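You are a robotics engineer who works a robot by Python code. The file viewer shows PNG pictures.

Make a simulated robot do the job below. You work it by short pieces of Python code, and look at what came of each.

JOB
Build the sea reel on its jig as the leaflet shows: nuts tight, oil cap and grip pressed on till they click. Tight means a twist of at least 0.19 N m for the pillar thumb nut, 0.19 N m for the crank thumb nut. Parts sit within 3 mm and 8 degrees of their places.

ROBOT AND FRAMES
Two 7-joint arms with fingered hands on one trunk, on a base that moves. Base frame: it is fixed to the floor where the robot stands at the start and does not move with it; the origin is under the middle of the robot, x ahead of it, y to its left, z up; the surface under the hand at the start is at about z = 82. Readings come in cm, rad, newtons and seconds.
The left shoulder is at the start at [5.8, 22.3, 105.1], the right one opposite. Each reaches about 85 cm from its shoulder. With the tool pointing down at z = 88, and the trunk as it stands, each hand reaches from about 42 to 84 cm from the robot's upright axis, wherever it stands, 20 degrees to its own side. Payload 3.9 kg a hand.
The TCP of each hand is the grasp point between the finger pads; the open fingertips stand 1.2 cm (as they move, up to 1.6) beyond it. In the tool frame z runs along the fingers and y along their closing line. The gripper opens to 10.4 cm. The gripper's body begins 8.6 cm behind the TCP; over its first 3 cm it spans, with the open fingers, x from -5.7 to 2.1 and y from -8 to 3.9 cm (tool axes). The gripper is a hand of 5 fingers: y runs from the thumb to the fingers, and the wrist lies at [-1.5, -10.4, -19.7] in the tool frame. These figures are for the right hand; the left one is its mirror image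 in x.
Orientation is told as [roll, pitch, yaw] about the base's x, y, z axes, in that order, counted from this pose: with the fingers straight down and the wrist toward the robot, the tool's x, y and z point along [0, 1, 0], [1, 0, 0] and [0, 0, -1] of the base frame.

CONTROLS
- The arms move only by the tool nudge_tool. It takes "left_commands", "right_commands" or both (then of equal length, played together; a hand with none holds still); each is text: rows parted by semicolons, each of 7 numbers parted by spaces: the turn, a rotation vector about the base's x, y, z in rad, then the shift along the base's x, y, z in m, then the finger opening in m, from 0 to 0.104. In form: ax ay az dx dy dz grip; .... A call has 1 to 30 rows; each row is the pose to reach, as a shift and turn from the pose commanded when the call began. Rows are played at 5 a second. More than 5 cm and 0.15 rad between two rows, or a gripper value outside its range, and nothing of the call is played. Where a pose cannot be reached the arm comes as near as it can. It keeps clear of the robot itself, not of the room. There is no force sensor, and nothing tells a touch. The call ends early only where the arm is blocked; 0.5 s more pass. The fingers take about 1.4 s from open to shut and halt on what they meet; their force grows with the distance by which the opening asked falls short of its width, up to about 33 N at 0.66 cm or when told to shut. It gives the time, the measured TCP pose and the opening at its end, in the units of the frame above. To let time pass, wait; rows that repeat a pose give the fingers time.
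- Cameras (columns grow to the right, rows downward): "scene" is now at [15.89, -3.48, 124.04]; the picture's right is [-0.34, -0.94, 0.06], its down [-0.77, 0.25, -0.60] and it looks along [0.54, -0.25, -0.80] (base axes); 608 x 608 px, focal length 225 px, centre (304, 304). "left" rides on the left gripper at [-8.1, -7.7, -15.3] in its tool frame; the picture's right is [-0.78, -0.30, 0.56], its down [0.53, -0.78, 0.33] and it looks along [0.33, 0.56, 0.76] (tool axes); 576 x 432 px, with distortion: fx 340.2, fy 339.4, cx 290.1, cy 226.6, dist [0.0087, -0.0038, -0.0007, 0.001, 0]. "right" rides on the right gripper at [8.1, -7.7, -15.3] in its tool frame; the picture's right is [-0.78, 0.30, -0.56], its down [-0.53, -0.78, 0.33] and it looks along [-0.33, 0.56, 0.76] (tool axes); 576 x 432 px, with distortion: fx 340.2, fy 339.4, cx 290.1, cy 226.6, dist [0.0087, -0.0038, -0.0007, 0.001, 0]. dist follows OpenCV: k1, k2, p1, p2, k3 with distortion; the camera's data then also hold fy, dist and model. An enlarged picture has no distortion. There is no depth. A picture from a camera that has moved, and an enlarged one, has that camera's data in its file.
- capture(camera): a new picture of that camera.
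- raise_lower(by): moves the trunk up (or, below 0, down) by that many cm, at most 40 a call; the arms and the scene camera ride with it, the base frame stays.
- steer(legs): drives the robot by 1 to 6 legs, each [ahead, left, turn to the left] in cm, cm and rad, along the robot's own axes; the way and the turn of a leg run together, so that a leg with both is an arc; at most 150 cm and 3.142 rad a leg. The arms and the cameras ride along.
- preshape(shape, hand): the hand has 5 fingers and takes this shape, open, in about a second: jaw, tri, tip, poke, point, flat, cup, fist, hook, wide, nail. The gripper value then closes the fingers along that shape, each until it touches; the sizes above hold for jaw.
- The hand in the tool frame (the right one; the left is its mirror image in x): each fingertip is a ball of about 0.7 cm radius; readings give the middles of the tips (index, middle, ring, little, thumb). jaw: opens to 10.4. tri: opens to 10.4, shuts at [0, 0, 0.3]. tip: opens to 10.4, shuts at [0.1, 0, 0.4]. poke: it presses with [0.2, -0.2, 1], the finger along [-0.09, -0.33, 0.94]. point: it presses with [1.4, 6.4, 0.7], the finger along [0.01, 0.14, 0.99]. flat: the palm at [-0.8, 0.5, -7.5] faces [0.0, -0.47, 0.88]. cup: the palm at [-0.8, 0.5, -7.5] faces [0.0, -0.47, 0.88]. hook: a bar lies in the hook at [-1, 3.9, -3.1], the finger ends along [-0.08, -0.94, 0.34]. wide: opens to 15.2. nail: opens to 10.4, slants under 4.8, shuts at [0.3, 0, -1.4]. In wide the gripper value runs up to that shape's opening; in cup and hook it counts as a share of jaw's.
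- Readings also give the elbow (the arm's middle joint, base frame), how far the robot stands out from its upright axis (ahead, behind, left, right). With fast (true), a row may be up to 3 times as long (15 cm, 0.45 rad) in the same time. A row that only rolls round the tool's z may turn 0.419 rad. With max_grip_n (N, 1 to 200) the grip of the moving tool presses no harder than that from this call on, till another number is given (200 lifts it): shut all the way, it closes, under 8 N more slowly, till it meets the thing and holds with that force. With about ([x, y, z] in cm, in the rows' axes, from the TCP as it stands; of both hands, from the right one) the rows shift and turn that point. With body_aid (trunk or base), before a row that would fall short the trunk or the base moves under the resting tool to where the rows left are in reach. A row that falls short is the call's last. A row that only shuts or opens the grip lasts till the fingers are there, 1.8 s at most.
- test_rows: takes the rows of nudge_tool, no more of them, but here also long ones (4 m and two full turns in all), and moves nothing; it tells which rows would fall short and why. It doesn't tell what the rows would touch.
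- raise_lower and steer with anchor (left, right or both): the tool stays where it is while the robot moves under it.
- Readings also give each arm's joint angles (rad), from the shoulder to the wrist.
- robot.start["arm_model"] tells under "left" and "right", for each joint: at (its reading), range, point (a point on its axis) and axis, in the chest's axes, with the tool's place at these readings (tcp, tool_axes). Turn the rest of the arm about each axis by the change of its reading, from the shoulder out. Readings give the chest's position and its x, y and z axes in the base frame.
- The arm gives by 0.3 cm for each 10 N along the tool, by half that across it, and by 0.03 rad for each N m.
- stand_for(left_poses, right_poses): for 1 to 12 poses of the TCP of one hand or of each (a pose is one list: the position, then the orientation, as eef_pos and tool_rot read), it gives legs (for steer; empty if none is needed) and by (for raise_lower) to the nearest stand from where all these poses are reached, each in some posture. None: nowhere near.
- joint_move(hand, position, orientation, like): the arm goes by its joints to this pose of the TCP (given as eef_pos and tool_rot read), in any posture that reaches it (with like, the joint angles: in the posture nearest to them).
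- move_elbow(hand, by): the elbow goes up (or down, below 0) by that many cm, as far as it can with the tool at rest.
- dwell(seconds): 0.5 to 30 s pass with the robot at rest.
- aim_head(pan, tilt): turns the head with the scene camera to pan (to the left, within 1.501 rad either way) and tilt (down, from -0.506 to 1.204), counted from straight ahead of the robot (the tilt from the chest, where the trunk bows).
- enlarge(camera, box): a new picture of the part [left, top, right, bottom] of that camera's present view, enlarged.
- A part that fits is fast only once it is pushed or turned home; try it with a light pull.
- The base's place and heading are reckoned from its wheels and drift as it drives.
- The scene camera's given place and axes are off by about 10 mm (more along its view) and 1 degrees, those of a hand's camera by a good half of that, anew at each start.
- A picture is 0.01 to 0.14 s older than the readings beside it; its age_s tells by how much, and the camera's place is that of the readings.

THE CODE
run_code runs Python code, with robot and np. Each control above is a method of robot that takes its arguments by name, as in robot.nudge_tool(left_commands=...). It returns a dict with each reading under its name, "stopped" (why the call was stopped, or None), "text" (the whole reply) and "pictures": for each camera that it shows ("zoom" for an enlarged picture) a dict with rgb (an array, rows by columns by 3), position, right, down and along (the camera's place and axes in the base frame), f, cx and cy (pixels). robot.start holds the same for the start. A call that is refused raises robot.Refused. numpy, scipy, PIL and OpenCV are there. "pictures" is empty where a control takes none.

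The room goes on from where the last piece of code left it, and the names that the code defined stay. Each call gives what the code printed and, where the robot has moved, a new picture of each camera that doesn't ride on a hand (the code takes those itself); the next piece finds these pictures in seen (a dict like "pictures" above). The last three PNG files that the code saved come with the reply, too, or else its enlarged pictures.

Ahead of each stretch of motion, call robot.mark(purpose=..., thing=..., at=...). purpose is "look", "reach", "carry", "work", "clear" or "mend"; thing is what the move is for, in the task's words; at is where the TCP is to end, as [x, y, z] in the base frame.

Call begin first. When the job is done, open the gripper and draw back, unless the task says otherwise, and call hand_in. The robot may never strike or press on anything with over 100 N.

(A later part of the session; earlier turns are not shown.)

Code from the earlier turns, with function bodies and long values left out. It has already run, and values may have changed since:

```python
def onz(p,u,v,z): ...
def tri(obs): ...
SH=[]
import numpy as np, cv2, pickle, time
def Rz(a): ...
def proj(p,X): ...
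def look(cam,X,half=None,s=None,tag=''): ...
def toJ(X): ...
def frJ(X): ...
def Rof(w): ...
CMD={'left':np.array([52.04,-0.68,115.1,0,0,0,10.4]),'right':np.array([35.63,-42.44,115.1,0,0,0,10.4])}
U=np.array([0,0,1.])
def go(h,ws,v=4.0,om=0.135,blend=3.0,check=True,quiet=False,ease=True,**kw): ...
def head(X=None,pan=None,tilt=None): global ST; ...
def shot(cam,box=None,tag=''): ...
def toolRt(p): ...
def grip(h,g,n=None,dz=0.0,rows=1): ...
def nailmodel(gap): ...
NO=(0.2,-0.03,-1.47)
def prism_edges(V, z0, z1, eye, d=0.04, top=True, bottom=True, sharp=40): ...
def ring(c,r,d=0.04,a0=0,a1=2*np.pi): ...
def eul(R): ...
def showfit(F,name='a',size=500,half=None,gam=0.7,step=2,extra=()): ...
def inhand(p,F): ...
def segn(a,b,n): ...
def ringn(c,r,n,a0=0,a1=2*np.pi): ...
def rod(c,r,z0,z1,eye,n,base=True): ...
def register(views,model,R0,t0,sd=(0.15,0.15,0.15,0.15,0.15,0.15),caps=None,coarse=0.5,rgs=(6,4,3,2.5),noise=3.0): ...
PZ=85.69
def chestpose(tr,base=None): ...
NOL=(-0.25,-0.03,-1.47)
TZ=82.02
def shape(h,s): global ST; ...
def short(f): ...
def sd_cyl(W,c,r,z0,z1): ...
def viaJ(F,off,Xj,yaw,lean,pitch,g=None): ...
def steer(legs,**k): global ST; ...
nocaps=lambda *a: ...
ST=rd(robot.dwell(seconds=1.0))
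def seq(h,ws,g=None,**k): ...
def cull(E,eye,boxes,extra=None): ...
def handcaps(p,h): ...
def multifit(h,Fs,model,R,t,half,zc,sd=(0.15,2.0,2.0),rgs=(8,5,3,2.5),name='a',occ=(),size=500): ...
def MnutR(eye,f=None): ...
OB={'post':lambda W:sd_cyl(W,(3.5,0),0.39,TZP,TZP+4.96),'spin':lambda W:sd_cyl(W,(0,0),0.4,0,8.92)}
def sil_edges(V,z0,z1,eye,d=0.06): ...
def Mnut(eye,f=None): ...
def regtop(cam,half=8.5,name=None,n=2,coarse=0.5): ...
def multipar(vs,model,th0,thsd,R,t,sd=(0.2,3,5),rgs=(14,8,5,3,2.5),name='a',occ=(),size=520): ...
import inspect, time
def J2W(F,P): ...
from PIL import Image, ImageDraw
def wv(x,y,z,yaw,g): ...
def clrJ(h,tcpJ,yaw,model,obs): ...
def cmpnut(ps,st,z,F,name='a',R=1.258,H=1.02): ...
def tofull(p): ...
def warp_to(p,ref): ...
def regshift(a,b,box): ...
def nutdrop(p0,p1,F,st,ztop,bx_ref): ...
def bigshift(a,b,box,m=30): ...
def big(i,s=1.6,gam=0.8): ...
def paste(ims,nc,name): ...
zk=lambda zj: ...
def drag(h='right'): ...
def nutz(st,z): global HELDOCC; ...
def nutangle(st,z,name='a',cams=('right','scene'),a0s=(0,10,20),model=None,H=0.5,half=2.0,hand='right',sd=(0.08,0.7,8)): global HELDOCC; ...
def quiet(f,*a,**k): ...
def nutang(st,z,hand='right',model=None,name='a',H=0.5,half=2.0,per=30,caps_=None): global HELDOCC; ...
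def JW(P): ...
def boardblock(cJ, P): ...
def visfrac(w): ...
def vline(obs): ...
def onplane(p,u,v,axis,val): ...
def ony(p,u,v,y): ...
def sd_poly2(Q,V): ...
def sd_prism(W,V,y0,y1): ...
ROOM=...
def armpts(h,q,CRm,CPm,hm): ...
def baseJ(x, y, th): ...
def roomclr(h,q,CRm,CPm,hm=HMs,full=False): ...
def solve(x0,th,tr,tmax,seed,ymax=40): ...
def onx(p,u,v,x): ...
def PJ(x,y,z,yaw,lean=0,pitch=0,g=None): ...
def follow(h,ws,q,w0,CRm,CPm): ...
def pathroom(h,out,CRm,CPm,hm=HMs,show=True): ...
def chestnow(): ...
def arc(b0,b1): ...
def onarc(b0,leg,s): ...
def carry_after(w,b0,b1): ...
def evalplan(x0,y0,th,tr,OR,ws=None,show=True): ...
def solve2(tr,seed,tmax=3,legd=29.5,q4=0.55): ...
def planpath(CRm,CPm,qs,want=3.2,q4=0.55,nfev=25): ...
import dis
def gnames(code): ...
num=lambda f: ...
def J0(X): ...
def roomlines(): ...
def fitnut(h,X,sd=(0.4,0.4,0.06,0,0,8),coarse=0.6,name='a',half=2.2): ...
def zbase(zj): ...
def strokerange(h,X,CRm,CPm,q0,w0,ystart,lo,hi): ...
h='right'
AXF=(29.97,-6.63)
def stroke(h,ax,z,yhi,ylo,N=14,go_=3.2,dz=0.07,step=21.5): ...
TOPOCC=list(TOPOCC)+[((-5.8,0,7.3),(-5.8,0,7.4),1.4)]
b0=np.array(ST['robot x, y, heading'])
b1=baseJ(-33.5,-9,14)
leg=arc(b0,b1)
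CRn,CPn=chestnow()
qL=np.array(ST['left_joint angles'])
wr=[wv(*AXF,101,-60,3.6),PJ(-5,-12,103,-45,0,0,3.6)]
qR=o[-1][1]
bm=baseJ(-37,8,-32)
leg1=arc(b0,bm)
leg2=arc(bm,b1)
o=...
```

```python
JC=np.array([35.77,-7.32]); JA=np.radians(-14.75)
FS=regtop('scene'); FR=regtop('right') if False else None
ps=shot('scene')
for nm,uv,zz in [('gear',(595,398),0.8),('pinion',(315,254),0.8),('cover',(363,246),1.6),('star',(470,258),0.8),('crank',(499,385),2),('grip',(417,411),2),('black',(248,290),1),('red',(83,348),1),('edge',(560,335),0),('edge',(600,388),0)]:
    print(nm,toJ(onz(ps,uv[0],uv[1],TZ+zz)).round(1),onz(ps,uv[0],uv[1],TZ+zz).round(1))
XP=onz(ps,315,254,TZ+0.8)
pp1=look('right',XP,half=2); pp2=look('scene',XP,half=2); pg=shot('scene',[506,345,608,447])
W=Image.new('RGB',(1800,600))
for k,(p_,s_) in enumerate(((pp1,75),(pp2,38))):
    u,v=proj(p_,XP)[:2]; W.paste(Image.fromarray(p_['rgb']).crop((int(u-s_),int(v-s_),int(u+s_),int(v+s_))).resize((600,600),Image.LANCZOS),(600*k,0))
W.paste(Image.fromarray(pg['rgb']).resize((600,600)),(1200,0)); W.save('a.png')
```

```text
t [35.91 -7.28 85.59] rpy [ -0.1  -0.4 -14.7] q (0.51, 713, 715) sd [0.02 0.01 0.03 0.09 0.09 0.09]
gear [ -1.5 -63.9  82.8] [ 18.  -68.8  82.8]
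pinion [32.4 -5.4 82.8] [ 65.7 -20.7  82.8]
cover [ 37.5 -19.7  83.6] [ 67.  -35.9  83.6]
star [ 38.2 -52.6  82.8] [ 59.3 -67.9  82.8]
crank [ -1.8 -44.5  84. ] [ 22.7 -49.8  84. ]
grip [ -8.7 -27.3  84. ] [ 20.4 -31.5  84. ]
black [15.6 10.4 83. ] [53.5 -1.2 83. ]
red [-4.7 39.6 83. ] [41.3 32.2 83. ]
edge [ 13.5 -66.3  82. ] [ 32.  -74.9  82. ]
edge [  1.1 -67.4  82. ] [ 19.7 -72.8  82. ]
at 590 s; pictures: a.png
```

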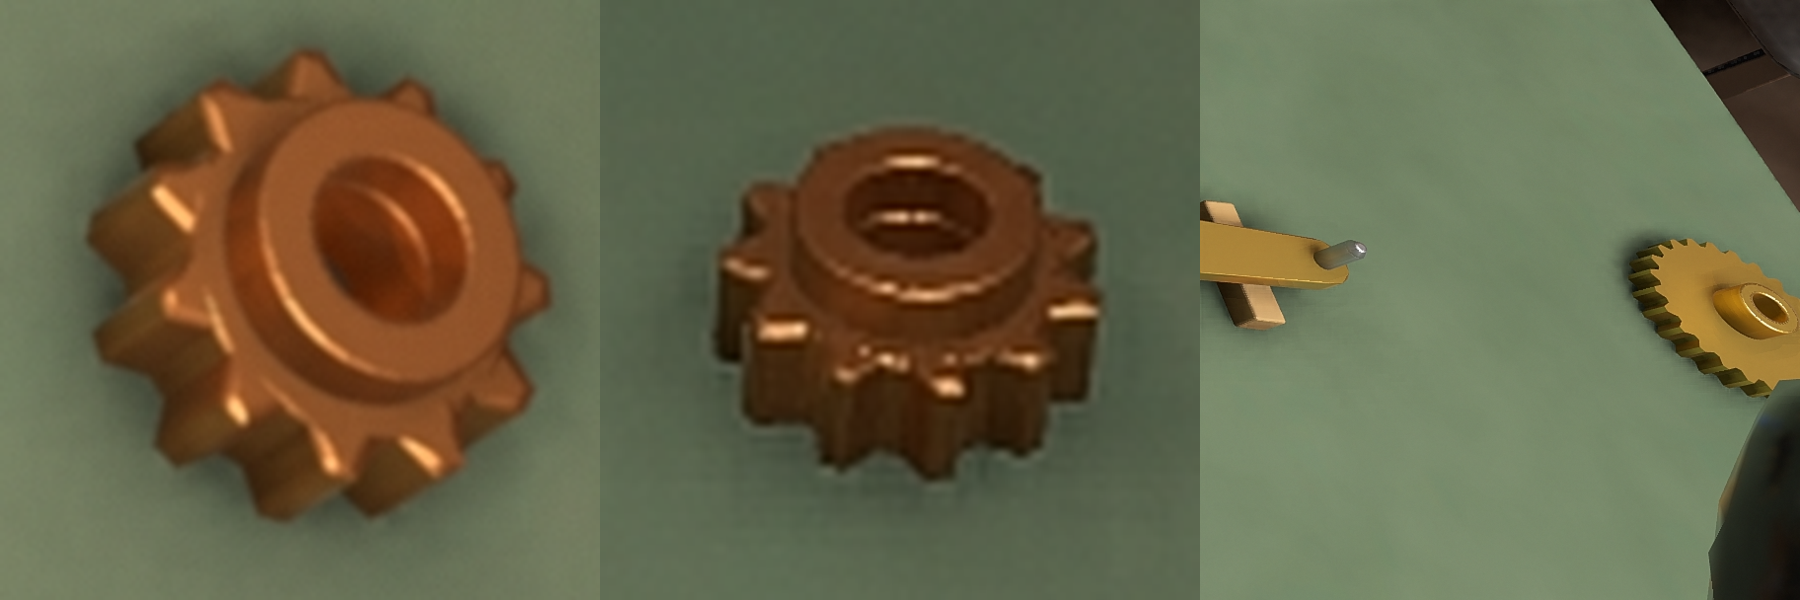

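```python
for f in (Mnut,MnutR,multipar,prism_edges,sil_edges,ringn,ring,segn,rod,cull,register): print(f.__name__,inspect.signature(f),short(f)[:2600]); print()
```

```text
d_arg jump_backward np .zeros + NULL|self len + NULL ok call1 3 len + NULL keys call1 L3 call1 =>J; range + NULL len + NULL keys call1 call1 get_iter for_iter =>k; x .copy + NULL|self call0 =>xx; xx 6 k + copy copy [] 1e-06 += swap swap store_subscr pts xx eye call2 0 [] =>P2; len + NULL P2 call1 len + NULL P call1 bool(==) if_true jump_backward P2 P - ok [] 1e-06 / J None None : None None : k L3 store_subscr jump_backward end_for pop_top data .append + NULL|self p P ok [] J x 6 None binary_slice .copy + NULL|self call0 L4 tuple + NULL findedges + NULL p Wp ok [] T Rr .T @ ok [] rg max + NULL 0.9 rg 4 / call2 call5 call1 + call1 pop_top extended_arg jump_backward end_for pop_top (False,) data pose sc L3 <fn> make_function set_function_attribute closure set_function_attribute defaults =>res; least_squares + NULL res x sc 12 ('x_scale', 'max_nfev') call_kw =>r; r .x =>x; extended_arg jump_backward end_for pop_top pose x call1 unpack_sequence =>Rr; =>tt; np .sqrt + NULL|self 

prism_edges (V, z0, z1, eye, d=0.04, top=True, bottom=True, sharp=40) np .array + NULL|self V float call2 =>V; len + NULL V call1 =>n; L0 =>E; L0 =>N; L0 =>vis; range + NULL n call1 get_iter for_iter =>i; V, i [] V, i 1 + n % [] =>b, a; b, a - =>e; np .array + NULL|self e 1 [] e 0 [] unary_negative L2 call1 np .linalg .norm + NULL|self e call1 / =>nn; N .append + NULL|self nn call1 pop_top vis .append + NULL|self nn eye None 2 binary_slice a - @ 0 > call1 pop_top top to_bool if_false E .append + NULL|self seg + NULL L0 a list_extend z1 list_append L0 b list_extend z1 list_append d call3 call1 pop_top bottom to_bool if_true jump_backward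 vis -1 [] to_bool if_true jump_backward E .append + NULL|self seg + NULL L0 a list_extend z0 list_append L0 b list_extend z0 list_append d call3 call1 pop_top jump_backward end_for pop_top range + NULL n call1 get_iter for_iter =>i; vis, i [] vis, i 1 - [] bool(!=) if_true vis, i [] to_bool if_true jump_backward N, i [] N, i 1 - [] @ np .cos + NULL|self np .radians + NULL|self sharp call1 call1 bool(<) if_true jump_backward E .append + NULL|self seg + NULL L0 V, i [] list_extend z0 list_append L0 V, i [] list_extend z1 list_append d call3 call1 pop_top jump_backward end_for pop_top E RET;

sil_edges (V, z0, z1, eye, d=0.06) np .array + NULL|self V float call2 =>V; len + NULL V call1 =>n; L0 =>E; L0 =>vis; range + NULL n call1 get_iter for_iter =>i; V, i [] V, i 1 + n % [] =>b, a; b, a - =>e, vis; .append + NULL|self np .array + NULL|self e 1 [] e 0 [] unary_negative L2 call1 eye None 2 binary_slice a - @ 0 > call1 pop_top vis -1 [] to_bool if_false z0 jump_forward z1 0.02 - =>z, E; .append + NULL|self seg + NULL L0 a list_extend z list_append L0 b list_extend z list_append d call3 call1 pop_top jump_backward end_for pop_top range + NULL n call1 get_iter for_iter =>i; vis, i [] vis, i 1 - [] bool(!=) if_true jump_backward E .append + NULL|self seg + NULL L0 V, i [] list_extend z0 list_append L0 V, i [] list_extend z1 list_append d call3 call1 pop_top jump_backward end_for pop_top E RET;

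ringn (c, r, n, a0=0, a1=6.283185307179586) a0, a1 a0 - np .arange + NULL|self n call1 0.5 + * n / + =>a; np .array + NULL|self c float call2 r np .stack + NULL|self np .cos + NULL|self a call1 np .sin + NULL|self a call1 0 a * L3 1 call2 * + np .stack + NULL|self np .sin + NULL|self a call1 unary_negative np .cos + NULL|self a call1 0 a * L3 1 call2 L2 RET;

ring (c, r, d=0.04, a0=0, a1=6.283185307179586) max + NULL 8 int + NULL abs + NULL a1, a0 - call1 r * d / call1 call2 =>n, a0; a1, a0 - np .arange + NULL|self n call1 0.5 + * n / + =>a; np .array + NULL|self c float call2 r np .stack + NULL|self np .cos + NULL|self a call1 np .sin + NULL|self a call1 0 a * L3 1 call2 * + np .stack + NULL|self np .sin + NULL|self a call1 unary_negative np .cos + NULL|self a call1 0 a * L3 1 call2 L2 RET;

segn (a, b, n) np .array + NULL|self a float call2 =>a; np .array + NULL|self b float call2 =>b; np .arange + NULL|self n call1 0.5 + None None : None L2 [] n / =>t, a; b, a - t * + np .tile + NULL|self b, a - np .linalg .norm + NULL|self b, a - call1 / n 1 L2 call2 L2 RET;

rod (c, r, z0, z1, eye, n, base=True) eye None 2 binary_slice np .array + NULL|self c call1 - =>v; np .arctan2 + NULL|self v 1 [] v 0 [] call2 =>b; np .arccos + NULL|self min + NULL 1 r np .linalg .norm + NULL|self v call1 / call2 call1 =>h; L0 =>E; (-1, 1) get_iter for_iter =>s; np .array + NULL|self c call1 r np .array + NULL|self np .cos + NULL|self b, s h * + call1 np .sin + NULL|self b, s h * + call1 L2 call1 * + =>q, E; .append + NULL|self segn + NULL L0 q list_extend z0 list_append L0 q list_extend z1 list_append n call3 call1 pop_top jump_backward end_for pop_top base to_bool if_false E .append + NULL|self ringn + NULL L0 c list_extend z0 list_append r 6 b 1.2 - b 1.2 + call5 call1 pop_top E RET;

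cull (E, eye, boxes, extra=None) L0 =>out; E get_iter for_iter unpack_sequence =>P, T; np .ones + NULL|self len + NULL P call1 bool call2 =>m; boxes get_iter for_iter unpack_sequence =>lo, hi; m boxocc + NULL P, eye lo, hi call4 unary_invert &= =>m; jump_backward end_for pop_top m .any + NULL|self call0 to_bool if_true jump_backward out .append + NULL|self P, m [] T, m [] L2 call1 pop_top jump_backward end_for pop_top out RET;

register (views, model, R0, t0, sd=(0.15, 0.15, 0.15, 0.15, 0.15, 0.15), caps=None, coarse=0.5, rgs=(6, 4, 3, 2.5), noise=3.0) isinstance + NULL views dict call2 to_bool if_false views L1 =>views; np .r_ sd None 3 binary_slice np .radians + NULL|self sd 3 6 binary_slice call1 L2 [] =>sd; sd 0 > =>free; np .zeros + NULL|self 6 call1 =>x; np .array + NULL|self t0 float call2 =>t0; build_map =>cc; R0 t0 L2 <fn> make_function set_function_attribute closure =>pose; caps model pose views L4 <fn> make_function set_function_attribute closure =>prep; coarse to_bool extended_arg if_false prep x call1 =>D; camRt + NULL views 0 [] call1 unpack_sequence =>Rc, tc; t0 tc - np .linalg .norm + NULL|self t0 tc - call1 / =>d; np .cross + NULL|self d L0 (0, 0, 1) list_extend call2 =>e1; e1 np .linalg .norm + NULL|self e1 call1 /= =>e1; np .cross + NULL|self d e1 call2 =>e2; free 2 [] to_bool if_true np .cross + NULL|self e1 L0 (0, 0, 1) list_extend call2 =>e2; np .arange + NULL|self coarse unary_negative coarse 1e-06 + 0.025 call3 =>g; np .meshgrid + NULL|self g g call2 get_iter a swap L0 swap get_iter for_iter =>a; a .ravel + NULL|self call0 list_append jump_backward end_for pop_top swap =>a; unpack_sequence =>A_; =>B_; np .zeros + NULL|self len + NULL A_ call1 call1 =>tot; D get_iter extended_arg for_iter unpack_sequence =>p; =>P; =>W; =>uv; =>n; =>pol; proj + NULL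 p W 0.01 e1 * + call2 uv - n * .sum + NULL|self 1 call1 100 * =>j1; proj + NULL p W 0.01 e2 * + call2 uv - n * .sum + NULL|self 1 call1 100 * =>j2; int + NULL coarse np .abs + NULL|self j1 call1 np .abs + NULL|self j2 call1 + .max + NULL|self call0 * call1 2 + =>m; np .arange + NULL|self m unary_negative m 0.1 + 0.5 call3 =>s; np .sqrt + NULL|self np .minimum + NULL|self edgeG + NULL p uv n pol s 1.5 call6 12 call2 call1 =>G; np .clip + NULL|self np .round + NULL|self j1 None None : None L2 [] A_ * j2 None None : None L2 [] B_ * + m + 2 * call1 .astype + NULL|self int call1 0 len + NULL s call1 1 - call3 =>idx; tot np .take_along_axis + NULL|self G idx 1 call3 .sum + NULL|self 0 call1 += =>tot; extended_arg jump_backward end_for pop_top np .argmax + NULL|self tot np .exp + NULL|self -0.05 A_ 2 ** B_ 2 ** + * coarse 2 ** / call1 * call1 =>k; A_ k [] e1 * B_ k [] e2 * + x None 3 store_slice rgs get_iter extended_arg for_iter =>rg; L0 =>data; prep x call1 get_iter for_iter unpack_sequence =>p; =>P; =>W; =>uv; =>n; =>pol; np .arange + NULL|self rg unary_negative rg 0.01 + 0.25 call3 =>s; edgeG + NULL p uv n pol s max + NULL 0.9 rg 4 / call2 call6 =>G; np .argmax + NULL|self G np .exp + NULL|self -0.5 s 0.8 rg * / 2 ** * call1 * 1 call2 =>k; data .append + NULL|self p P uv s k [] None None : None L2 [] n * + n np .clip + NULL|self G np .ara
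at 590 s; pictures: none, as the robot has not moved
```

```python
print(short(multipar)[:1500]); print('....'); print(short(multipar)[-1400:]); print()
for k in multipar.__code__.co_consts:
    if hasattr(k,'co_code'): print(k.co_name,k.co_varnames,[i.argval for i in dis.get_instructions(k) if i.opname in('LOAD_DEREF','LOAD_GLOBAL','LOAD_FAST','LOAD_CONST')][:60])
print(short(Mnut)); print(short(MnutR)); print(short(multifit)[:1200])
```

```text
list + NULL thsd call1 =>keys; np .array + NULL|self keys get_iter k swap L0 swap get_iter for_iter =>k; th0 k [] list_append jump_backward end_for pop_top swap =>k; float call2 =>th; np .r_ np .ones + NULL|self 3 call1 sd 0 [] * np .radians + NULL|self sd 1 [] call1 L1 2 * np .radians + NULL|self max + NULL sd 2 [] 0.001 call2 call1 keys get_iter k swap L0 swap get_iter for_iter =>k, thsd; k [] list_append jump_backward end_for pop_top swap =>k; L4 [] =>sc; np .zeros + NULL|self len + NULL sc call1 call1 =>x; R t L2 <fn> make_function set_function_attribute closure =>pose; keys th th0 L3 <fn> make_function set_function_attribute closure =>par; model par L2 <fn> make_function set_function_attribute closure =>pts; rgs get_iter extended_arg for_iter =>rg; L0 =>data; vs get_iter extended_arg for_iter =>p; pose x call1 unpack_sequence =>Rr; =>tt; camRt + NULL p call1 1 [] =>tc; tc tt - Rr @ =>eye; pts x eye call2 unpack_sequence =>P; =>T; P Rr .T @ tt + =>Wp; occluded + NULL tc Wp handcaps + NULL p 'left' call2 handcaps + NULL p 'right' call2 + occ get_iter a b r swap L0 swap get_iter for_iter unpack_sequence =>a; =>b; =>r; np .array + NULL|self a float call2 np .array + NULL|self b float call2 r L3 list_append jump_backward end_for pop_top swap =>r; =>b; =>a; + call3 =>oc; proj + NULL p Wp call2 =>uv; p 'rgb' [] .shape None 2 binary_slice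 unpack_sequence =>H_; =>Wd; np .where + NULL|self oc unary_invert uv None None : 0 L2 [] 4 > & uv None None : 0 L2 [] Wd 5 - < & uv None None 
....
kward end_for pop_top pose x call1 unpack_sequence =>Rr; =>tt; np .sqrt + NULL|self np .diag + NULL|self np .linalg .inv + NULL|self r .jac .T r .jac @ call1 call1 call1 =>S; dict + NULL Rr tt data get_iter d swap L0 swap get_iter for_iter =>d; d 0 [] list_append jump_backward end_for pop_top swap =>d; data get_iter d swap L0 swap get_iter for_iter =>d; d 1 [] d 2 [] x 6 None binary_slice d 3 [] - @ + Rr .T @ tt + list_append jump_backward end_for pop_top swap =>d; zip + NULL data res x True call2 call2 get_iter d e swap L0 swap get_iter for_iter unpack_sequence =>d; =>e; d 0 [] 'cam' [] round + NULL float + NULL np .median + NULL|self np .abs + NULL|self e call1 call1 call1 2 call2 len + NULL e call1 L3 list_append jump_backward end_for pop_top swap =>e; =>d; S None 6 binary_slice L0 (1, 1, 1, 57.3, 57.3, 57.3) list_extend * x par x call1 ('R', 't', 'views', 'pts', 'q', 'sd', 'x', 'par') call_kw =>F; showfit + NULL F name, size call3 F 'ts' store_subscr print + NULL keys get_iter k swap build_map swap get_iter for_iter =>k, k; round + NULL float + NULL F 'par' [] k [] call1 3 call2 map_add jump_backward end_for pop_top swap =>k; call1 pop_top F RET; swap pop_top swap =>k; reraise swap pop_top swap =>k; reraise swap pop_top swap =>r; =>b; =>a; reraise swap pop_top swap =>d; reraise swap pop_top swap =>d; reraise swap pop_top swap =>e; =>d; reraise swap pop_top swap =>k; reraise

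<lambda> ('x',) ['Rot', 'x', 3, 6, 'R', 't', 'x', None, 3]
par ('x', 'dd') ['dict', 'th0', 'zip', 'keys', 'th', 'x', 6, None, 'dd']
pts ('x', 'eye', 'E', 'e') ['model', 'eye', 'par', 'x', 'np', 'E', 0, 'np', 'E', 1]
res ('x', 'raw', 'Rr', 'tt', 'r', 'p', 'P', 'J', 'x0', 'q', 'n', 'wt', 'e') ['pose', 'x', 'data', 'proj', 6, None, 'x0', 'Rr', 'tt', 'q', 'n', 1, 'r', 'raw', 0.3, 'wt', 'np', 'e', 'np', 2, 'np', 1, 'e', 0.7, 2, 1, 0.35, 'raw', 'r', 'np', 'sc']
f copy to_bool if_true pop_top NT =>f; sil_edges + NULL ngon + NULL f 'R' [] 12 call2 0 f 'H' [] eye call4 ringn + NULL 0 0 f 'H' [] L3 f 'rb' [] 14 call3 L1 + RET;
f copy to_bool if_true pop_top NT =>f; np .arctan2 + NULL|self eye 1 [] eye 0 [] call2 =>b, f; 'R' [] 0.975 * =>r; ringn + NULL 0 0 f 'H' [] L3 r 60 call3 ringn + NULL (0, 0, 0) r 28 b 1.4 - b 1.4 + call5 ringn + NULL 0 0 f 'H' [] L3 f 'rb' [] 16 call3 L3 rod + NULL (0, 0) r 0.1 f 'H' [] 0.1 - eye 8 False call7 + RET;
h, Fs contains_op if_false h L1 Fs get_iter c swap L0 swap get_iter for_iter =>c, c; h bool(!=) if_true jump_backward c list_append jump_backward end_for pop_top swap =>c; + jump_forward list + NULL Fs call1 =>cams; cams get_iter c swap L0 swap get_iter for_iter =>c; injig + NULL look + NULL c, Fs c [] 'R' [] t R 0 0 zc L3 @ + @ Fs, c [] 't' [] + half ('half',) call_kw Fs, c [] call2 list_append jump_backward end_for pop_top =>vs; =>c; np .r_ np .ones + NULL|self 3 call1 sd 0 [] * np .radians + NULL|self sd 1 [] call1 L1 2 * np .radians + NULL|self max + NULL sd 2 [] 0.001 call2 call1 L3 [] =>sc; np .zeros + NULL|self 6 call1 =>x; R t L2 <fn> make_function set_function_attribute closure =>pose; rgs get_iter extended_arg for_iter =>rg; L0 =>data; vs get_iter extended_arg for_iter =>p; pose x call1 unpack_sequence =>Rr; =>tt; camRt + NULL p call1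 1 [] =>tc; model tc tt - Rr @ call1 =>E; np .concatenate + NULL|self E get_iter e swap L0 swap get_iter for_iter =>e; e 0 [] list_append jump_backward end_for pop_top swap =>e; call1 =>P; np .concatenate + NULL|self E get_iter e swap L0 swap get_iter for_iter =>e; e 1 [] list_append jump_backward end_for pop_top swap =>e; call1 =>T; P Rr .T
at 590 s; pictures: none, as the robot has not moved
```

```python
def gearV(f):
    n=int(f['n']); V=[]
    for k in range(n):
        c=2*np.pi*k/n
        for r,a in ((f['Rr'],-f['wr']/f['Rr']),(f['Rt'],-f['wt']/f['Rt']),(f['Rt'],f['wt']/f['Rt']),(f['Rr'],f['wr']/f['Rr'])): V.append([r*np.cos(c+a),r*np.sin(c+a)])
    return np.array(V)
def ingear(Q,f):
    r=np.hypot(Q[...,0],Q[...,1]); per=2*np.pi/f['n']; a=np.abs((np.arctan2(Q[...,1],Q[...,0])+per/2)%per-per/2)
    lim=np.interp(a,[f['wt']/f['Rt'],f['wr']/f['Rr']],[f['Rt'],f['Rr']])
    return ((r<lim-0.01)&(r>f['rb']+0.01)&(Q[...,2]>0)&(Q[...,2]<f['H']-0.01))|((r<f['rh']-0.01)&(r>f['rb']+0.01)&(Q[...,2]>0)&(Q[...,2]<f['Hh']-0.01))
def selfcull(E,eye,inside,L=3.0,n=60):
    P=np.concatenate([e[0] for e in E]); T=np.concatenate([e[1] for e in E]); d=eye-P; d/=np.linalg.norm(d,axis=1)[:,None]
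    Q=P[:,None]+np.linspace(0.03,L,n)[None,:,None]*d[:,None]; m=~inside(Q).any(1); return [(P[m],T[m])]
def Mgear(eye,f,front=False):
    V=gearV(f); n=len(V); E=[]; vis=[]
    for i in range(n):
        a,b=V[i],V[(i+1)%n]; e=b-a; vis.append(np.array([e[1],-e[0]])@(eye[:2]-a)>0); m=3 if i%2==0 else 1
        if vis[-1]:
            E.append(segn([*a,0],[*b,0],m))
            if front: E.append(segn([*a,f['H']],[*b,f['H']],m))
        else: E.append(segn([*a,f['H']],[*b,f['H']],m))
    for i in range(n):
        if vis[i]!=vis[i-1] and i%4 in(1,2): E.append(segn([*V[i],0.08],[*V[i],f['H']-0.08],4))
    b=np.arctan2(eye[1],eye[0])
    E+=[ringn((0,0,f['Hh']),f['rh'],36),ringn((0,0,f['Hh']),f['rb'],24),ringn((0,0,f['H']),f['rh'],12,b-1.2,b+1.2)]+rod((0,0),f['rh'],f['H']+0.05,f['Hh']-0.05,eye,4,False)
    g={k:round(v,2) for k,v in f.items()}
    return selfcull(E,eye,lambda Q:ingear(Q,g))
PN=dict(n=12,Rt=1.27,Rr=0.97,wt=0.07,wr=0.17,H=0.8,rh=0.8,Hh=1.12,rb=0.47)
Xh=tri([(pp1,*(proj(pp1,XP)[:2]+(np.array([390,240])-300)/4.0)),(pp2,*(proj(pp2,XP)[:2]+(np.array([318,212])-300)*76/600))]); print(Xh)
Xh=onz(pp1,*(proj(pp1,XP)[:2]+(np.array([390,240])-300)/4.0),TZ+1.12); print(Xh)
best=None
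for a in range(0,30,5):
    F_=quiet(register,pp1,lambda e:Mgear(e,PN),Rz(np.radians(a)),[Xh[0],Xh[1],TZ],(0.2,0.2,0,0,0,5),caps=nocaps,coarse=0.3,rgs=(8,5,3,2.5))
    print(a,F_['t'].round(2),eul(F_['R']).round(1),F_['q'])
    if best is None or F_['q'][0]<best['q'][0]: best=F_
Fp=multipar([pp1],Mgear,PN,dict(Rt=0.1,Rr=0.1,wt=0.03,wr=0.03,H=0.1,rh=0.1,Hh=0.1,rb=0.05),best['R'],best['t'],sd=(0.05,0.3,3),rgs=(8,5,3,2.5,2.5),name='a',size=800); print(Fp['t'],eul(Fp['R']),Fp['q'])
```

```text
(array([ 66.17 , -20.877,  83.156]), [0.03, 0.03])
[ 66.19  -20.851  83.14 ]
0 [ 66.18 -20.82  82.02] [ 0.   0.  -0.9] (0.66, 179, 187)
5 [ 66.18 -20.79  82.02] [0.  0.  3.4] (0.58, 175, 181)
10 [ 66.16 -20.79  82.02] [0.  0.  8.6] (0.64, 182, 188)
15 [ 66.16 -20.82  82.02] [ 0.   0.  16.3] (0.56, 186, 187)
20 [ 66.16 -20.84  82.02] [ 0.   0.  21.4] (0.53, 183, 189)
25 [ 66.18 -20.84  82.02] [ 0.   0.  26.5] (0.52, 182, 186)
t [ 66.2  -20.83  82.04] rpy [-0.1 -0.  28.6] q [('right', 0.48, 189)] sd [0.03 0.01 0.04 0.28 0.29 0.46]
{'Rt': 1.225, 'Rr': 1.024, 'wt': 0.08, 'wr': 0.178, 'H': 0.713, 'rh': 0.785, 'Hh': 1.058, 'rb': 0.462}
[ 66.202 -20.83   82.036] [-0.081 -0.029 28.614] [('right', 0.48, 189)]
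at 590 s; pictures: a.png
```

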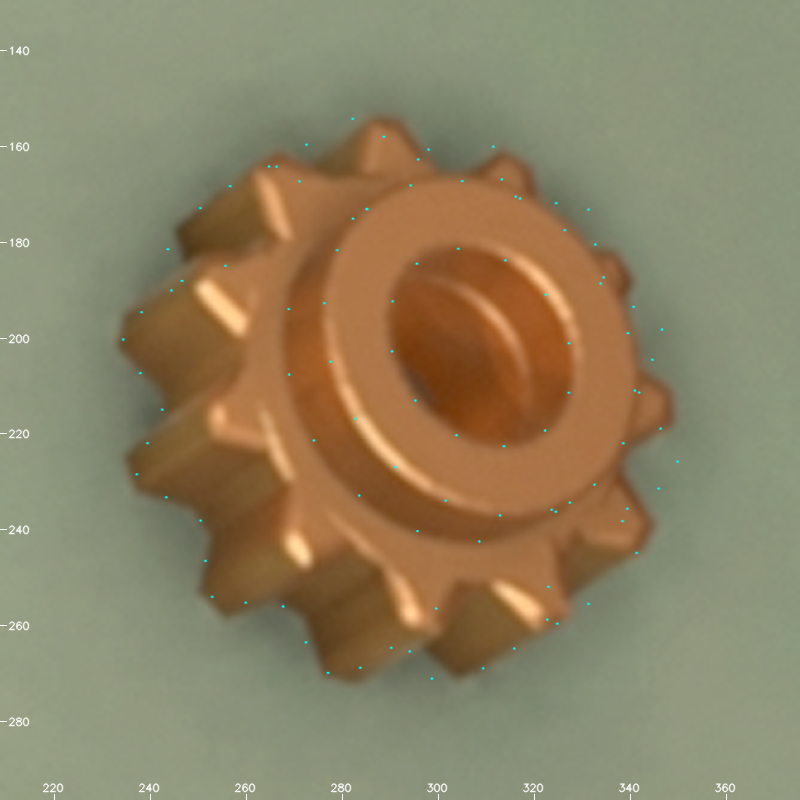

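```python
PN=dict(n=11,Rt=1.25,Rr=0.98,wt=0.07,wr=0.18,H=0.72,rh=0.785,Hh=1.06,rb=0.46)
def bestfit(p,model,X,per,sd,coarse=0.3,step=5,caps=nocaps,R0=None):
    res=[]
    for a in np.arange(0,per,step):
        F_=quiet(register,p,model,(np.eye(3) if R0 is None else R0)@Rz(np.radians(a)),X,sd,caps=caps,coarse=coarse,rgs=(8,5,3,2.5,2.5)); res.append(F_)
    res.sort(key=lambda F:F['q'][0]/max(F['q'][1]/F['q'][2],0.1)); return res[0]
best=bestfit(pp1,lambda e:Mgear(e,PN),[66.19,-20.83,TZ],32.7,(0.2,0.2,0,0,0,5)); print(best['t'],eul(best['R']),best['q'])
Fp=multipar([pp1],Mgear,PN,dict(Rt=0.1,Rr=0.1,wt=0.03,wr=0.03,H=0.1,rh=0.1,Hh=0.1,rb=0.05),best['R'],best['t'],sd=(0.05,0.3,3),rgs=(6,4,3,2.5,2.5),name='a',size=800); print(Fp['t'],eul(Fp['R']),Fp['q'])
```

```text
[ 66.196 -20.822  82.02 ] [ 0.     0.    16.586] (0.5, 184, 184)
t [ 66.18 -20.82  82.01] rpy [-0.  -0.1 16.9] q [('right', 0.27, 177)] sd [0.03 0.01 0.04 0.27 0.29 0.41]
{'Rt': 1.214, 'Rr': 0.977, 'wt': 0.083, 'wr': 0.195, 'H': 0.748, 'rh': 0.779, 'Hh': 1.118, 'rb': 0.462}
[ 66.18  -20.816  82.008] [-0.04  -0.088 16.943] [('right', 0.27, 177)]
at 590 s; pictures: a.png
```

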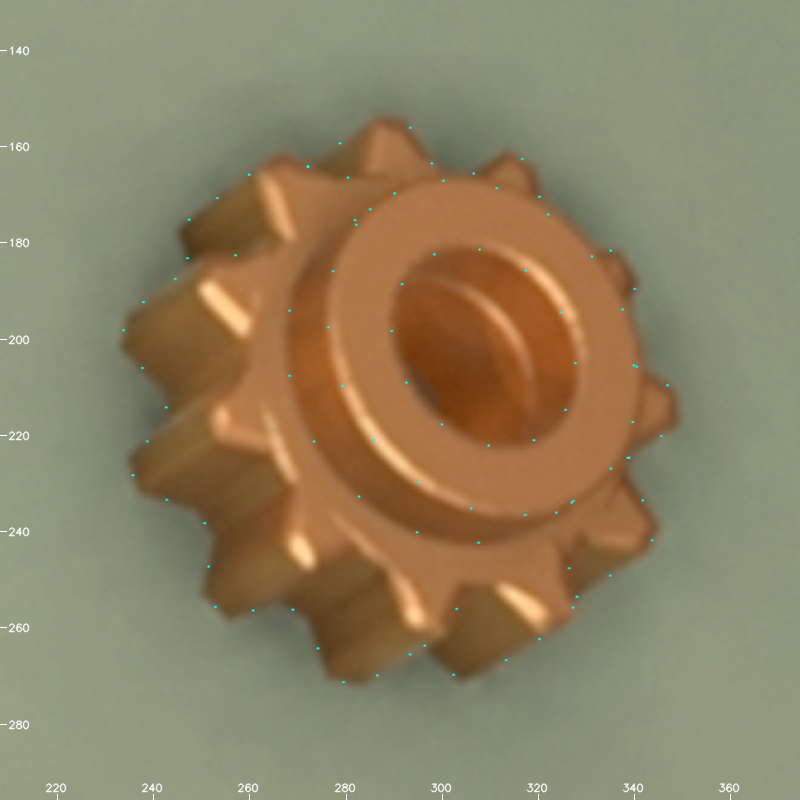

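```python
PN.update(Rt=1.215,Rr=0.975,wt=0.083,wr=0.195,H=0.75,rh=0.78,Hh=1.115,rb=0.462)
print(NO,NOL); print(short(nailmodel)[:900]); print(short(shape))
for k,st in (('nL',(1.995,5.475)),('nR',(2.02,-5.5)),('nF',(-5.8,0))): OB[k]=(lambda W,st=st: sd_cyl(W,st,1.26,6.45,7.87))
OBp={k:v for k,v in OB.items() if k!='spin'}
for g in (2.3,3.2):
    print(g,[(y,clrJ('right',(0,0,6.45+NO[2]),y,nailmodel(g),OB)[:2]) for y in range(-60,181,20)])
ra=[(i,p['st']['time_s'],p['st']['left_fingertips'][0],p['st']['left_fingertips'][4],p['st']['left_finger_gap'],p['cmd']['left'][[2,6]]) for i,p in enumerate(SH) if p['st'].get('left_shape')=='nail' and p['cam']=='left']
seen_=set()
for r in ra:
    if r[1] not in seen_: print(r); seen_.add(r[1])
```

```text
(0.2, -0.03, -1.47) (-0.25, -0.03, -1.47)
gap 2.7 - 2 / =>d; 0.22 2.05 d + -1.42 L3 =>iT; 0.3 3.55 d 0.9 * + -2.15 L3 =>iD; 0.65 4.9 d 0.6 * + -4.2 L3 =>iP; (1.1, 3.15, -7.9) =>iM; 0.17 -2.12 d - -1.52 L3 =>tT; 0.15 -4.3 d 0.95 * - -2.3 L3 =>tI; 0.1 -4.4 d 0.55 * - -5.4 L3 =>tM; (0, -3.4, -9) =>tC; iT, iD 0.72 L3 iD, iP 0.8 L3 iP, iM 0.9 L3 tT, tI 0.8 L3 tI, tM 0.88 L3 0 -4.1 d 0.4 * - -6.3 L3 tC 1.35 L3 L6 =>C; handmodel + NULL 1.5 call1 unpack_sequence =>P0, r0; L0 =>pts; L0 =>rs; C get_iter for_iter unpack_sequence =>a; =>b; =>r; np .linspace + NULL|self 0 1 9 call3 get_iter for_iter =>t; pts .append + NULL|self np .array + NULL|self a call1 1 t - * np .array + NULL|self b call1 t * + call1 pop_top rs .append + NULL|self r call1 pop_top jump_backward end_for pop_top jump_backward end_for pop_top np .vstack + NULL|self pts, P0 54 None binary_slice L2 call1 np .r_ rs, r0 54 None binary_slice L2 [] L2 RET;
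robot .preshape + NULL|self s, h ('shape', 'hand') call_kw =>r; rd + NULL r call1 =>ST; s 'wide' bool(==) if_false 15.2 jump_forward 10.4 CMD h [] 6 store_subscr return_const None
2.3 [(-60, [(-0.36, 'spin:8'), (0.55, 'nR:6')]), (-40, [(-0.46, 'post:2'), (-0.36, 'spin:8')]), (-20, [(-1.12, 'post:1'), (-0.36, 'nF:4')]), (0, [(-1.02, 'post:6'), (-0.36, 'spin:8')]), (20, [(-0.5, 'post:9'), (-0.36, 'spin:8')]), (40, [(-1.0, 'post:10'), (-0.36, 'spin:8')]), (60, [(-0.46, 'post:10'), (-0.36, 'spin:8')]), (80, [(-0.88, 'post:14'), (-0.36, 'spin:8')]), (100, [(-0.53, 'post:14'), (-0.4, 'nR:4')]), (120, [(-0.36, 'spin:8'), (0.45, 'nR:4')]), (140, [(-0.36, 'spin:8'), (-0.04, 'post:5')]), (160, [(-1.12, 'post:5'), (-0.36, 'spin:8')]), (180, [(-0.66, 'post:5'), (-0.36, 'spin:8')])]
3.2 [(-60, [(-0.36, 'spin:8'), (0.55, 'nR:6')]), (-40, [(-0.39, 'post:2'), (-0.36, 'spin:8')]), (-20, [(-1.02, 'post:0'), (-0.73, 'nF:4')]), (0, [(-1.02, 'post:6'), (-0.43, 'nF:4')]), (20, [(-0.5, 'post:9'), (-0.36, 'spin:8')]), (40, [(-1.0, 'post:10'), (-0.36, 'spin:8')]), (60, [(-0.46, 'post:10'), (-0.36, 'spin:8')]), (80, [(-0.88, 'post:14'), (-0.36, 'spin:8')]), (100, [(-0.8, 'nR:4'), (-0.53, 'post:14')]), (120, [(-0.36, 'spin:8'), (0.28, 'nR:4')]), (140, [(-0.36, 'spin:8'), (0.04, 'post:5')]), (160, [(-0.98, 'post:5'), (-0.53, 'nF:1')]), (180, [(-0.57, 'post:5'), (-0.36, 'spin:8')])]
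(190, 106.7, [-0.08, 2.93, -1.38], [-0.05, -3.02, -1.53], 4.38, array([83.86,  4.4 ]))
(191, 108.2, [-0.08, 2.93, -1.38], [-0.05, -3.02, -1.53], 4.38, array([80.873,  4.4  ]))
(192, 110.4, [-0.31, 1.67, -1.45], [-0.21, -2.53, -1.45], 2.64, array([83.453,  0.   ]))
(194, 114.0, [-0.2, 1.68, -1.36], [-0.21, -2.53, -1.45], 2.51, array([95.35,  0.  ]))
(202, 116.5, [-0.2, 1.68, -1.36], [-0.21, -2.53, -1.45], 2.51, array([92.537,  0.   ]))
(209, 118.8, [-0.33, 1.76, -1.29], [-0.09, -2.38, -1.49], 2.62, array([86.683,  0.   ]))
(214, 122.0, [-0.21, 2.74, -1.38], [-0.24, -2.7, -1.46], 3.87, array([96.383,  3.8  ]))
(345, 182.4, [-0.24, 2.19, -1.4], [-0.22, -2.27, -1.46], 3.14, array([101.95,   3.  ]))
(359, 188.6, [-0.24, 2.19, -1.4], [-0.22, -2.27, -1.46], 3.14, array([101.95,   3.  ]))
(404, 211.1, [-0.24, 2.19, -1.4], [-0.22, -2.27, -1.46], 3.14, array([101.95,   3.  ]))
at 590 s; pictures: none, as the robot has not moved
```

```python
for g in (2.2,3.0):
    print(g,[(y,clrJ('right',(0,0,5.75),y,nailmodel(g),OB)[:2]) for y in (-130,-115,-100,-85,-70,-55,110,125,140)])
CRn,CPn=chestnow(); q=np.array(ST['right_joint angles'])
XP=Fp['t'].copy()
for y in (-70,-50,-30,-10,10,30):
    o=follow('right',[wv(XP[0],XP[1],88,y,3.5),wv(XP[0],XP[1],81.2,y,3.5)],q,CMD['right'],CRn,CPn); b=pathroom('right',o,CRn,CPn,(nailmodel(3.5)[0][::2],nailmodel(3.5)[1][::2]),show=False)
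    o2=follow('right',[wv(XP[0]-5,XP[1],92,y,3.5),wv(JC[0],JC[1],99,-75,0),wv(JC[0],JC[1],91.5,-75,0)],o[-1][1],o[-1][0],CRn,CPn)
    print(y,all(x[2] for x in o),o[-1][1].round(2),b['board'],b['foot'],all(x[2] for x in o2),o2[-1][1].round(2))
i=[i for i,p in enumerate(SH) if abs(p['st']['time_s']-108.2)<0.05 and p['cam']=='left'][0]; print(SH[i]['st']['left_eef_pos'])
```

```text
2.2 [(-130, [(-0.27, 'spin:8'), (-0.25, 'nL:4')]), (-115, [(-0.27, 'spin:8'), (-0.24, 'nL:4')]), (-100, [(-0.27, 'spin:8'), (0.36, 'nR:1')]), (-85, [(-0.27, 'spin:8'), (0.29, 'nR:1')]), (-70, [(-0.27, 'spin:8'), (0.76, 'nR:1')]), (-55, [(-0.27, 'spin:8'), (0.65, 'post:2')]), (110, [(-0.27, 'spin:8'), (-0.04, 'nR:4')]), (125, [(-0.27, 'spin:8'), (0.8, 'nR:4')]), (140, [(-0.27, 'spin:8'), (0.12, 'post:5')])]
3.0 [(-130, [(-0.56, 'nL:4'), (-0.27, 'spin:8')]), (-115, [(-0.54, 'nL:4'), (-0.27, 'spin:8')]), (-100, [(-0.27, 'spin:8'), (0.13, 'nR:1')]), (-85, [(-0.27, 'spin:8'), (0.02, 'nR:1')]), (-70, [(-0.27, 'spin:8'), (0.55, 'nR:1')]), (-55, [(-0.27, 'spin:8'), (0.72, 'post:2')]), (110, [(-0.3, 'nR:4'), (-0.27, 'spin:8')]), (125, [(-0.27, 'spin:8'), (0.69, 'nR:4')]), (140, [(-0.27, 'spin:8'), (0.19, 'post:5')])]
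-70 True [ 1.69  0.04 -1.93  0.82  1.23 -1.58  2.02] (-3.3, 'cam', [33.0, -5.0, 87.0]) (3.4, 'hand', [33.0, -5.0, 81.0]) True [ 2.34 -0.15 -2.02  1.83  2.05 -1.6   2.97]
-50 True [ 1.73  0.18 -1.93  1.09  1.13 -1.42  1.87] (-3.5, 'cam', [33.0, -5.0, 81.0]) (4.4, 'hand', [33.0, -5.0, 81.0]) True [ 2.34 -0.15 -2.02  1.83  2.05 -1.6   2.97]
-30 True [ 1.74  0.31 -1.92  1.25  1.04 -1.24  1.64] (-0.3, 'cam', [33.0, -5.0, 81.0]) (5.9, 'hand', [33.0, -5.0, 81.0]) True [ 2.34 -0.15 -2.02  1.83  2.05 -1.6   2.97]
-10 True [ 1.73  0.42 -1.89  1.34  1.02 -1.03  1.33] (2.4, 'cam', [33.0, -5.0, 81.0]) (6.6, 'hand', [33.0, -5.0, 81.0]) True [ 2.34 -0.15 -2.02  1.83  2.05 -1.6   2.97]
10 True [ 1.7   0.5  -1.84  1.34  1.14 -0.83  0.89] (5.1, 'cam', [33.0, -5.0, 81.0]) (5.2, 'hand', [33.0, -5.0, 81.0]) True [ 2.34 -0.15 -2.02  1.83  2.05 -1.6   2.97]
30 True [ 1.65  0.53 -1.76  1.25  1.44 -0.73  0.27] (4.4, 'hand', [29.0, -6.0, 92.0]) (4.1, 'hand', [33.0, -5.0, 81.0]) True [ 2.34 -0.15 -2.02  1.83  2.05 -1.6   2.97]
[53.04, 35.74, 81.49]
at 590 s; pictures: none, as the robot has not moved
```

```python
seen_=set()
for i,p in enumerate(SH):
    if p['st'].get('right_shape')=='nail' and p['cam']=='right' and p['st']['time_s'] not in seen_:
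        seen_.add(p['st']['time_s']); T=p['st']['right_fingertips']
        print(i,p['st']['time_s'],'cmd',p['cmd']['right'][[2,6]].round(2),'z',toolRt(p)[1][2].round(2),T[0],T[1],T[4],p['st']['right_finger_gap'])
```

```text
88 32.9 cmd [85.49  2.6 ] z 85.65 [0.23, 1.92, -1.41] [-0.83, -0.44, -4.73] [0.13, -2.08, -1.49] 2.63
94 47.0 cmd [84.89  2.7 ] z 84.97 [0.23, 2.05, -1.42] [-0.89, -0.36, -4.67] [0.21, -2.12, -1.54] 2.64
97 48.8 cmd [82.86  2.7 ] z 83.09 [0.23, 2.05, -1.42] [-0.89, -0.36, -4.67] [0.21, -2.12, -1.54] 2.64
98 50.1 cmd [81.13  2.7 ] z 81.37 [0.23, 2.05, -1.42] [-0.89, -0.36, -4.67] [0.21, -2.12, -1.54] 2.64
99 51.4 cmd [81.13  0.  ] z 81.32 [0.42, 1.19, -1.38] [-0.93, -0.3, -4.88] [0.28, -1.51, -1.48] 1.2
100 53.3 cmd [80.68  2.4 ] z 81.09 [0.28, 1.72, -1.58] [-0.88, -0.38, -5.29] [0.21, -1.59, -1.66] 2.23
101 54.2 cmd [80.68  0.  ] z 81.13 [0.28, 1.51, -1.55] [-0.92, -0.35, -5.58] [0.14, -1.3, -1.55] 1.78
102 55.3 cmd [83.08  0.  ] z 83.07 [0.29, 1.44, -1.47] [-0.91, -0.31, -5.42] [0.29, -1.35, -1.5] 1.4
104 59.3 cmd [97.47  0.  ] z 97.53 [0.23, 1.26, -1.46] [-0.91, -0.31, -5.42] [0.13, -1.34, -1.52] 1.22
117 61.3 cmd [94.58  0.  ] z 94.66 [0.23, 1.26, -1.46] [-0.91, -0.31, -5.42] [0.13, -1.34, -1.52] 1.22
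121 63.0 cmd [88.42  0.  ] z 88.54 [0.23, 1.26, -1.46] [-0.91, -0.31, -5.42] [0.13, -1.34, -1.52] 1.22
126 64.0 cmd [86.34  0.  ] z 86.46 [0.23, 1.26, -1.46] [-0.91, -0.31, -5.42] [0.13, -1.34, -1.52] 1.22
131 65.4 cmd [85.29  0.  ] z 85.46 [0.23, 1.26, -1.46] [-0.91, -0.31, -5.42] [0.17, -1.49, -1.49] 1.21
136 66.9 cmd [85.  0.] z 85.13 [0.32, 1.31, -1.47] [-0.79, -0.36, -5.58] [0.33, -1.34, -1.55] 1.28
141 68.9 cmd [84.85  2.3 ] z 85.12 [0.39, 1.69, -1.5] [-0.83, -0.26, -5.5] [0.27, -1.87, -1.53] 2.15
146 71.0 cmd [95.85  2.7 ] z 96.04 [0.22, 1.96, -1.34] [-0.91, -0.46, -4.79] [0.18, -2.11, -1.46] 2.6
162 83.3 cmd [93.   2.7] z 93.31 [0.22, 1.96, -1.34] [-0.91, -0.46, -4.79] [0.18, -2.11, -1.46] 2.6
166 85.0 cmd [83.28  2.7 ] z 83.29 [0.22, 1.96, -1.34] [-0.91, -0.46, -4.79] [0.18, -2.11, -1.46] 2.6
167 86.7 cmd [80.88  2.7 ] z 81.23 [0.22, 1.96, -1.34] [-0.91, -0.46, -4.79] [0.18, -2.11, -1.46] 2.66
168 88.6 cmd [83.28  0.  ] z 83.35 [0.34, 1.19, -1.34] [-0.8, -0.39, -5.55] [0.3, -1.38, -1.55] 1.06
169 92.8 cmd [94.56  0.  ] z 94.76 [0.34, 1.19, -1.34] [-0.79, -0.2, -5.69] [0.26, -1.5, -1.51] 1.05
174 94.8 cmd [86.3  0. ] z 86.38 [0.34, 1.19, -1.34] [-0.79, -0.2, -5.69] [0.26, -1.5, -1.51] 1.05
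179 96.1 cmd [85.07  0.  ] z 85.13 [0.27, 1.07, -1.46] [-0.79, -0.2, -5.69] [0.26, -1.5, -1.51] 1.06
184 99.5 cmd [95.67  2.6 ] z 95.82 [0.2, 1.97, -1.35] [-0.81, -0.44, -4.65] [0.2, -2.12, -1.55] 2.65
221 122.0 cmd [92.27  2.5 ] z 92.35 [0.2, 1.97, -1.35] [-0.81, -0.44, -4.65] [0.2, -2.06, -1.44] 2.6
222 124.1 cmd [83.4  2.5] z 83.53 [0.2, 1.97, -1.35] [-0.81, -0.44, -4.65] [0.2, -2.06, -1.44] 2.6
223 125.7 cmd [80.88  2.5 ] z 81.17 [0.2, 1.97, -1.35] [-0.81, -0.44, -4.65] [0.2, -2.06, -1.44] 2.6
224 127.5 cmd [82.28  0.  ] z 82.41 [0.3, 1.03, -1.33] [-0.78, -0.42, -5.43] [0.36, -1.42, -1.53] 0.99
227 128.6 cmd [80.93  0.  ] z 81.22 [0.3, 1.11, -1.41] [-0.78, -0.42, -5.43] [0.36, -1.42, -1.53] 1.02
228 130.2 cmd [82.23  0.  ] z 82.28 [0.24, 1.08, -1.29] [-0.74, -0.2, -5.89] [0.15, -1.4, -1.45] 0.84
229 136.5 cmd [95.07  0.  ] z 95.18 [0.24, 1.08, -1.29] [-0.74, -0.2, -5.89] [0.37, -1.34, -1.46] 0.81
237 138.6 cmd [86.91  0.  ] z 87.06 [0.24, 1.08, -1.29] [-0.74, -0.2, -5.89] [0.35, -1.43, -1.47] 0.81
244 140.2 cmd [85.43  0.  ] z 85.53 [0.24, 1.08, -1.29] [-0.74, -0.2, -5.89] [0.35, -1.43, -1.47] 0.81
251 143.0 cmd [85.16  2.2 ] z 85.5 [0.18, 1.91, -1.41] [-0.88, -0.41, -4.82] [0.3, -2.18, -1.63] 2.88
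258 145.1 cmd [95.66  2.2 ] z 95.82 [0.16, 1.81, -1.41] [-0.9, -0.42, -4.73] [0.15, -1.92, -1.49] 2.23
277 146.9 cmd [87.01  2.2 ] z 87.23 [0.16, 1.81, -1.41] [-0.9, -0.42, -4.73] [0.15, -1.92, -1.49] 2.23
283 148.7 cmd [85.41  2.2 ] z 85.58 [0.16, 1.81, -1.41] [-0.9, -0.42, -4.73] [0.24, -1.97, -1.51] 2.23
290 149.4 cmd [85.41  2.2 ] z 85.56 [0.16, 1.81, -1.41] [-0.9, -0.42, -4.73] [0.3, -1.86, -1.57] 2.22
296 150.8 cmd [88.91  2.2 ] z 89.11 [0.16, 1.81, -1.41] [-0.9, -0.42, -4.73] [0.2, -1.93, -1.53] 2.23
at 590 s; pictures: none, as the robot has not moved
```

```python
h='right'; MP=lambda e:Mgear(e,PN)
robot.mark(purpose='reach',thing='pinion',at=[float(XP[0]),float(XP[1]),81.2])
shape(h,'nail')
yw=20; off=Rof(wv(0,0,0,yw,0))@np.array([0.22,-0.05,0])
ws=[wv(XP[0]-3,XP[1]-1.5,92,18,4.5),wv(XP[0]-off[0],XP[1]-off[1],86,yw,3.6),wv(XP[0]-off[0],XP[1]-off[1],83.3,yw,3.5)]
o=follow('right',ws,np.array(ST['right_joint angles']),CMD['right'],*chestnow()); pathroom('right',o,*chestnow(),(nailmodel(4)[0][::2],nailmodel(4)[1][::2]))
go(h,ws)
hc=lambda p,R,t:handcaps(p,h)
def fiton(h,model,X,ang,per,half,zc,sd=(0.3,0.3,0.04,0,0,5),coarse=0.5,name='a',step=5,span=None):
    p=look(h,np.array(X)+zc*U,half=half); res=[]
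    for a in (np.arange(0,per,step) if span is None else np.arange(-span,span+0.1,step)):
        res.append(quiet(register,p,model,Rz(np.radians(ang+a)),X,sd,caps=lambda p,R,t:handcaps(p,h),coarse=coarse,rgs=(10,6,4,3,2.5)))
    res.sort(key=lambda F:F['q'][0]/max(F['q'][1]/F['q'][2],0.1)); F=res[0]; F['cmd']=CMD[h].copy(); showfit(F,name,step=1)
    print('part',F['t'].round(2),eul(F['R']).round(1),F['q'],'in tool',inhand(p,F)[1].round(2)); return F
Fp=fiton(h,MP,[XP[0],XP[1],TZ],17,32.7,2.0,0.5,span=10)
```

```text
ok True end q [ 1.71  0.53 -1.8   1.32  1.3  -0.79  0.58]
    board (5.7, 'hand', [32.0, -6.0, 88.0])
    prop (12.0, 'hand', [33.0, -5.0, 85.0])
    foot (5.6, 'hand', [33.0, -5.0, 83.0])
    wall (21.6, 'hand', [33.0, -5.0, 85.0])
    poleN (79.1, 'cam', [19.0, -9.0, 102.0])
    poleF (73.6, 'hand', [33.0, -5.0, 85.0])
    table (2.7, 'hand', [33.0, -5.0, 83.0])
    poleR (24.8, 'upper', [19.0, -9.0, 102.0])
right t 593.4 at [ 66.41 -21.31  83.31  20.23  -0.4    0.11   3.13] err [ 0.11 -0.3   0.01  0.23 -0.4   0.11] q [ 1.72  0.54 -1.79  1.33  1.29 -0.8   0.58] elbow [ 34. -45. 109.]
   tips [[0.33, 1.84, -1.58], [-0.9, -0.32, -4.79], [-2.44, -0.65, -5.62], [-3.62, -0.83, -6.26], [0.06, -2.18, -1.6]] chest [1.84, -7.18, 109.11]
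t [ 66.38 -20.95  82.04] rpy [ 0.   0.  17.7] q (0.48, 168, 173) sd [0.02 0.01 0.03 0.   0.   0.32]
part [ 66.38 -20.95  82.04] [ 0.   0.  17.7] (0.48, 168, 173) in tool [0.39 0.12 1.21]
at 593 s; pictures: scene, a.png
```

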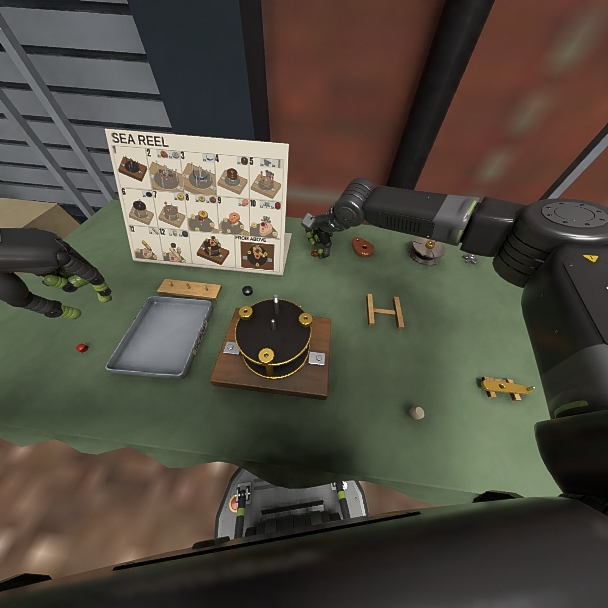

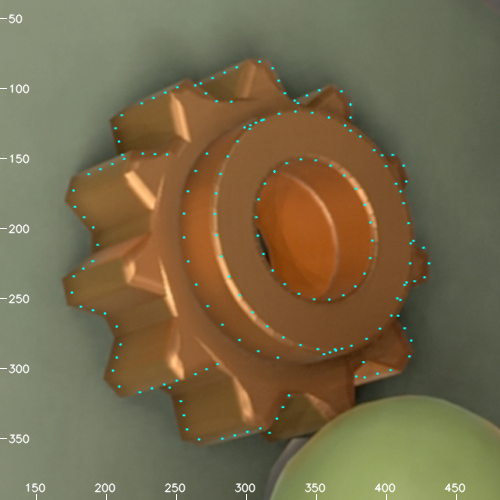

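```python
wg=viaJ(Fp,(0.22,-0.05,-1.12),(0,0,0),20,0,0,3.9); print(wg)
seq(h,[wg+np.r_[0,0,2.2,0,0,0,0],wg+np.r_[0,0,1.5,0,0,0,0],wg+np.r_[0,0,0.8,0,0,0,0],wg+np.r_[0,0,0.3,0,0,0,0],wg])
print(ST['right_fingertips'])
Fp=fiton(h,MP,[Fp['t'][0],Fp['t'][1],TZ],17,32.7,2.0,0.5,span=5,coarse=0.35)
```

```text
[ 66.404 -20.808  80.968  20.      0.      0.      3.9  ]
right t 594.7 at [ 66.53 -21.15  81.35  20.51  -0.23  -0.17   3.99] err [ 0.13 -0.34  0.38  0.51 -0.23 -0.17] q [ 1.68  0.53 -1.79  1.31  1.27 -0.77  0.58] elbow [ 34. -45. 108.]
[[0.2, 2.65, -1.46], [-0.93, -0.36, -4.73], [-2.55, -0.69, -5.44], [-3.66, -0.82, -6.18], [0.13, -2.78, -1.54]]
t [ 66.28 -20.97  82.07] rpy [ 0.   0.  16.8] q (0.7, 172, 178) sd [0.02 0.01 0.03 0.   0.   0.33]
part [ 66.28 -20.97  82.07] [ 0.   0.  16.8] (0.7, 172, 178) in tool [ 0.29 -0.18 -0.83]
at 595 s; pictures: scene, a.png
```

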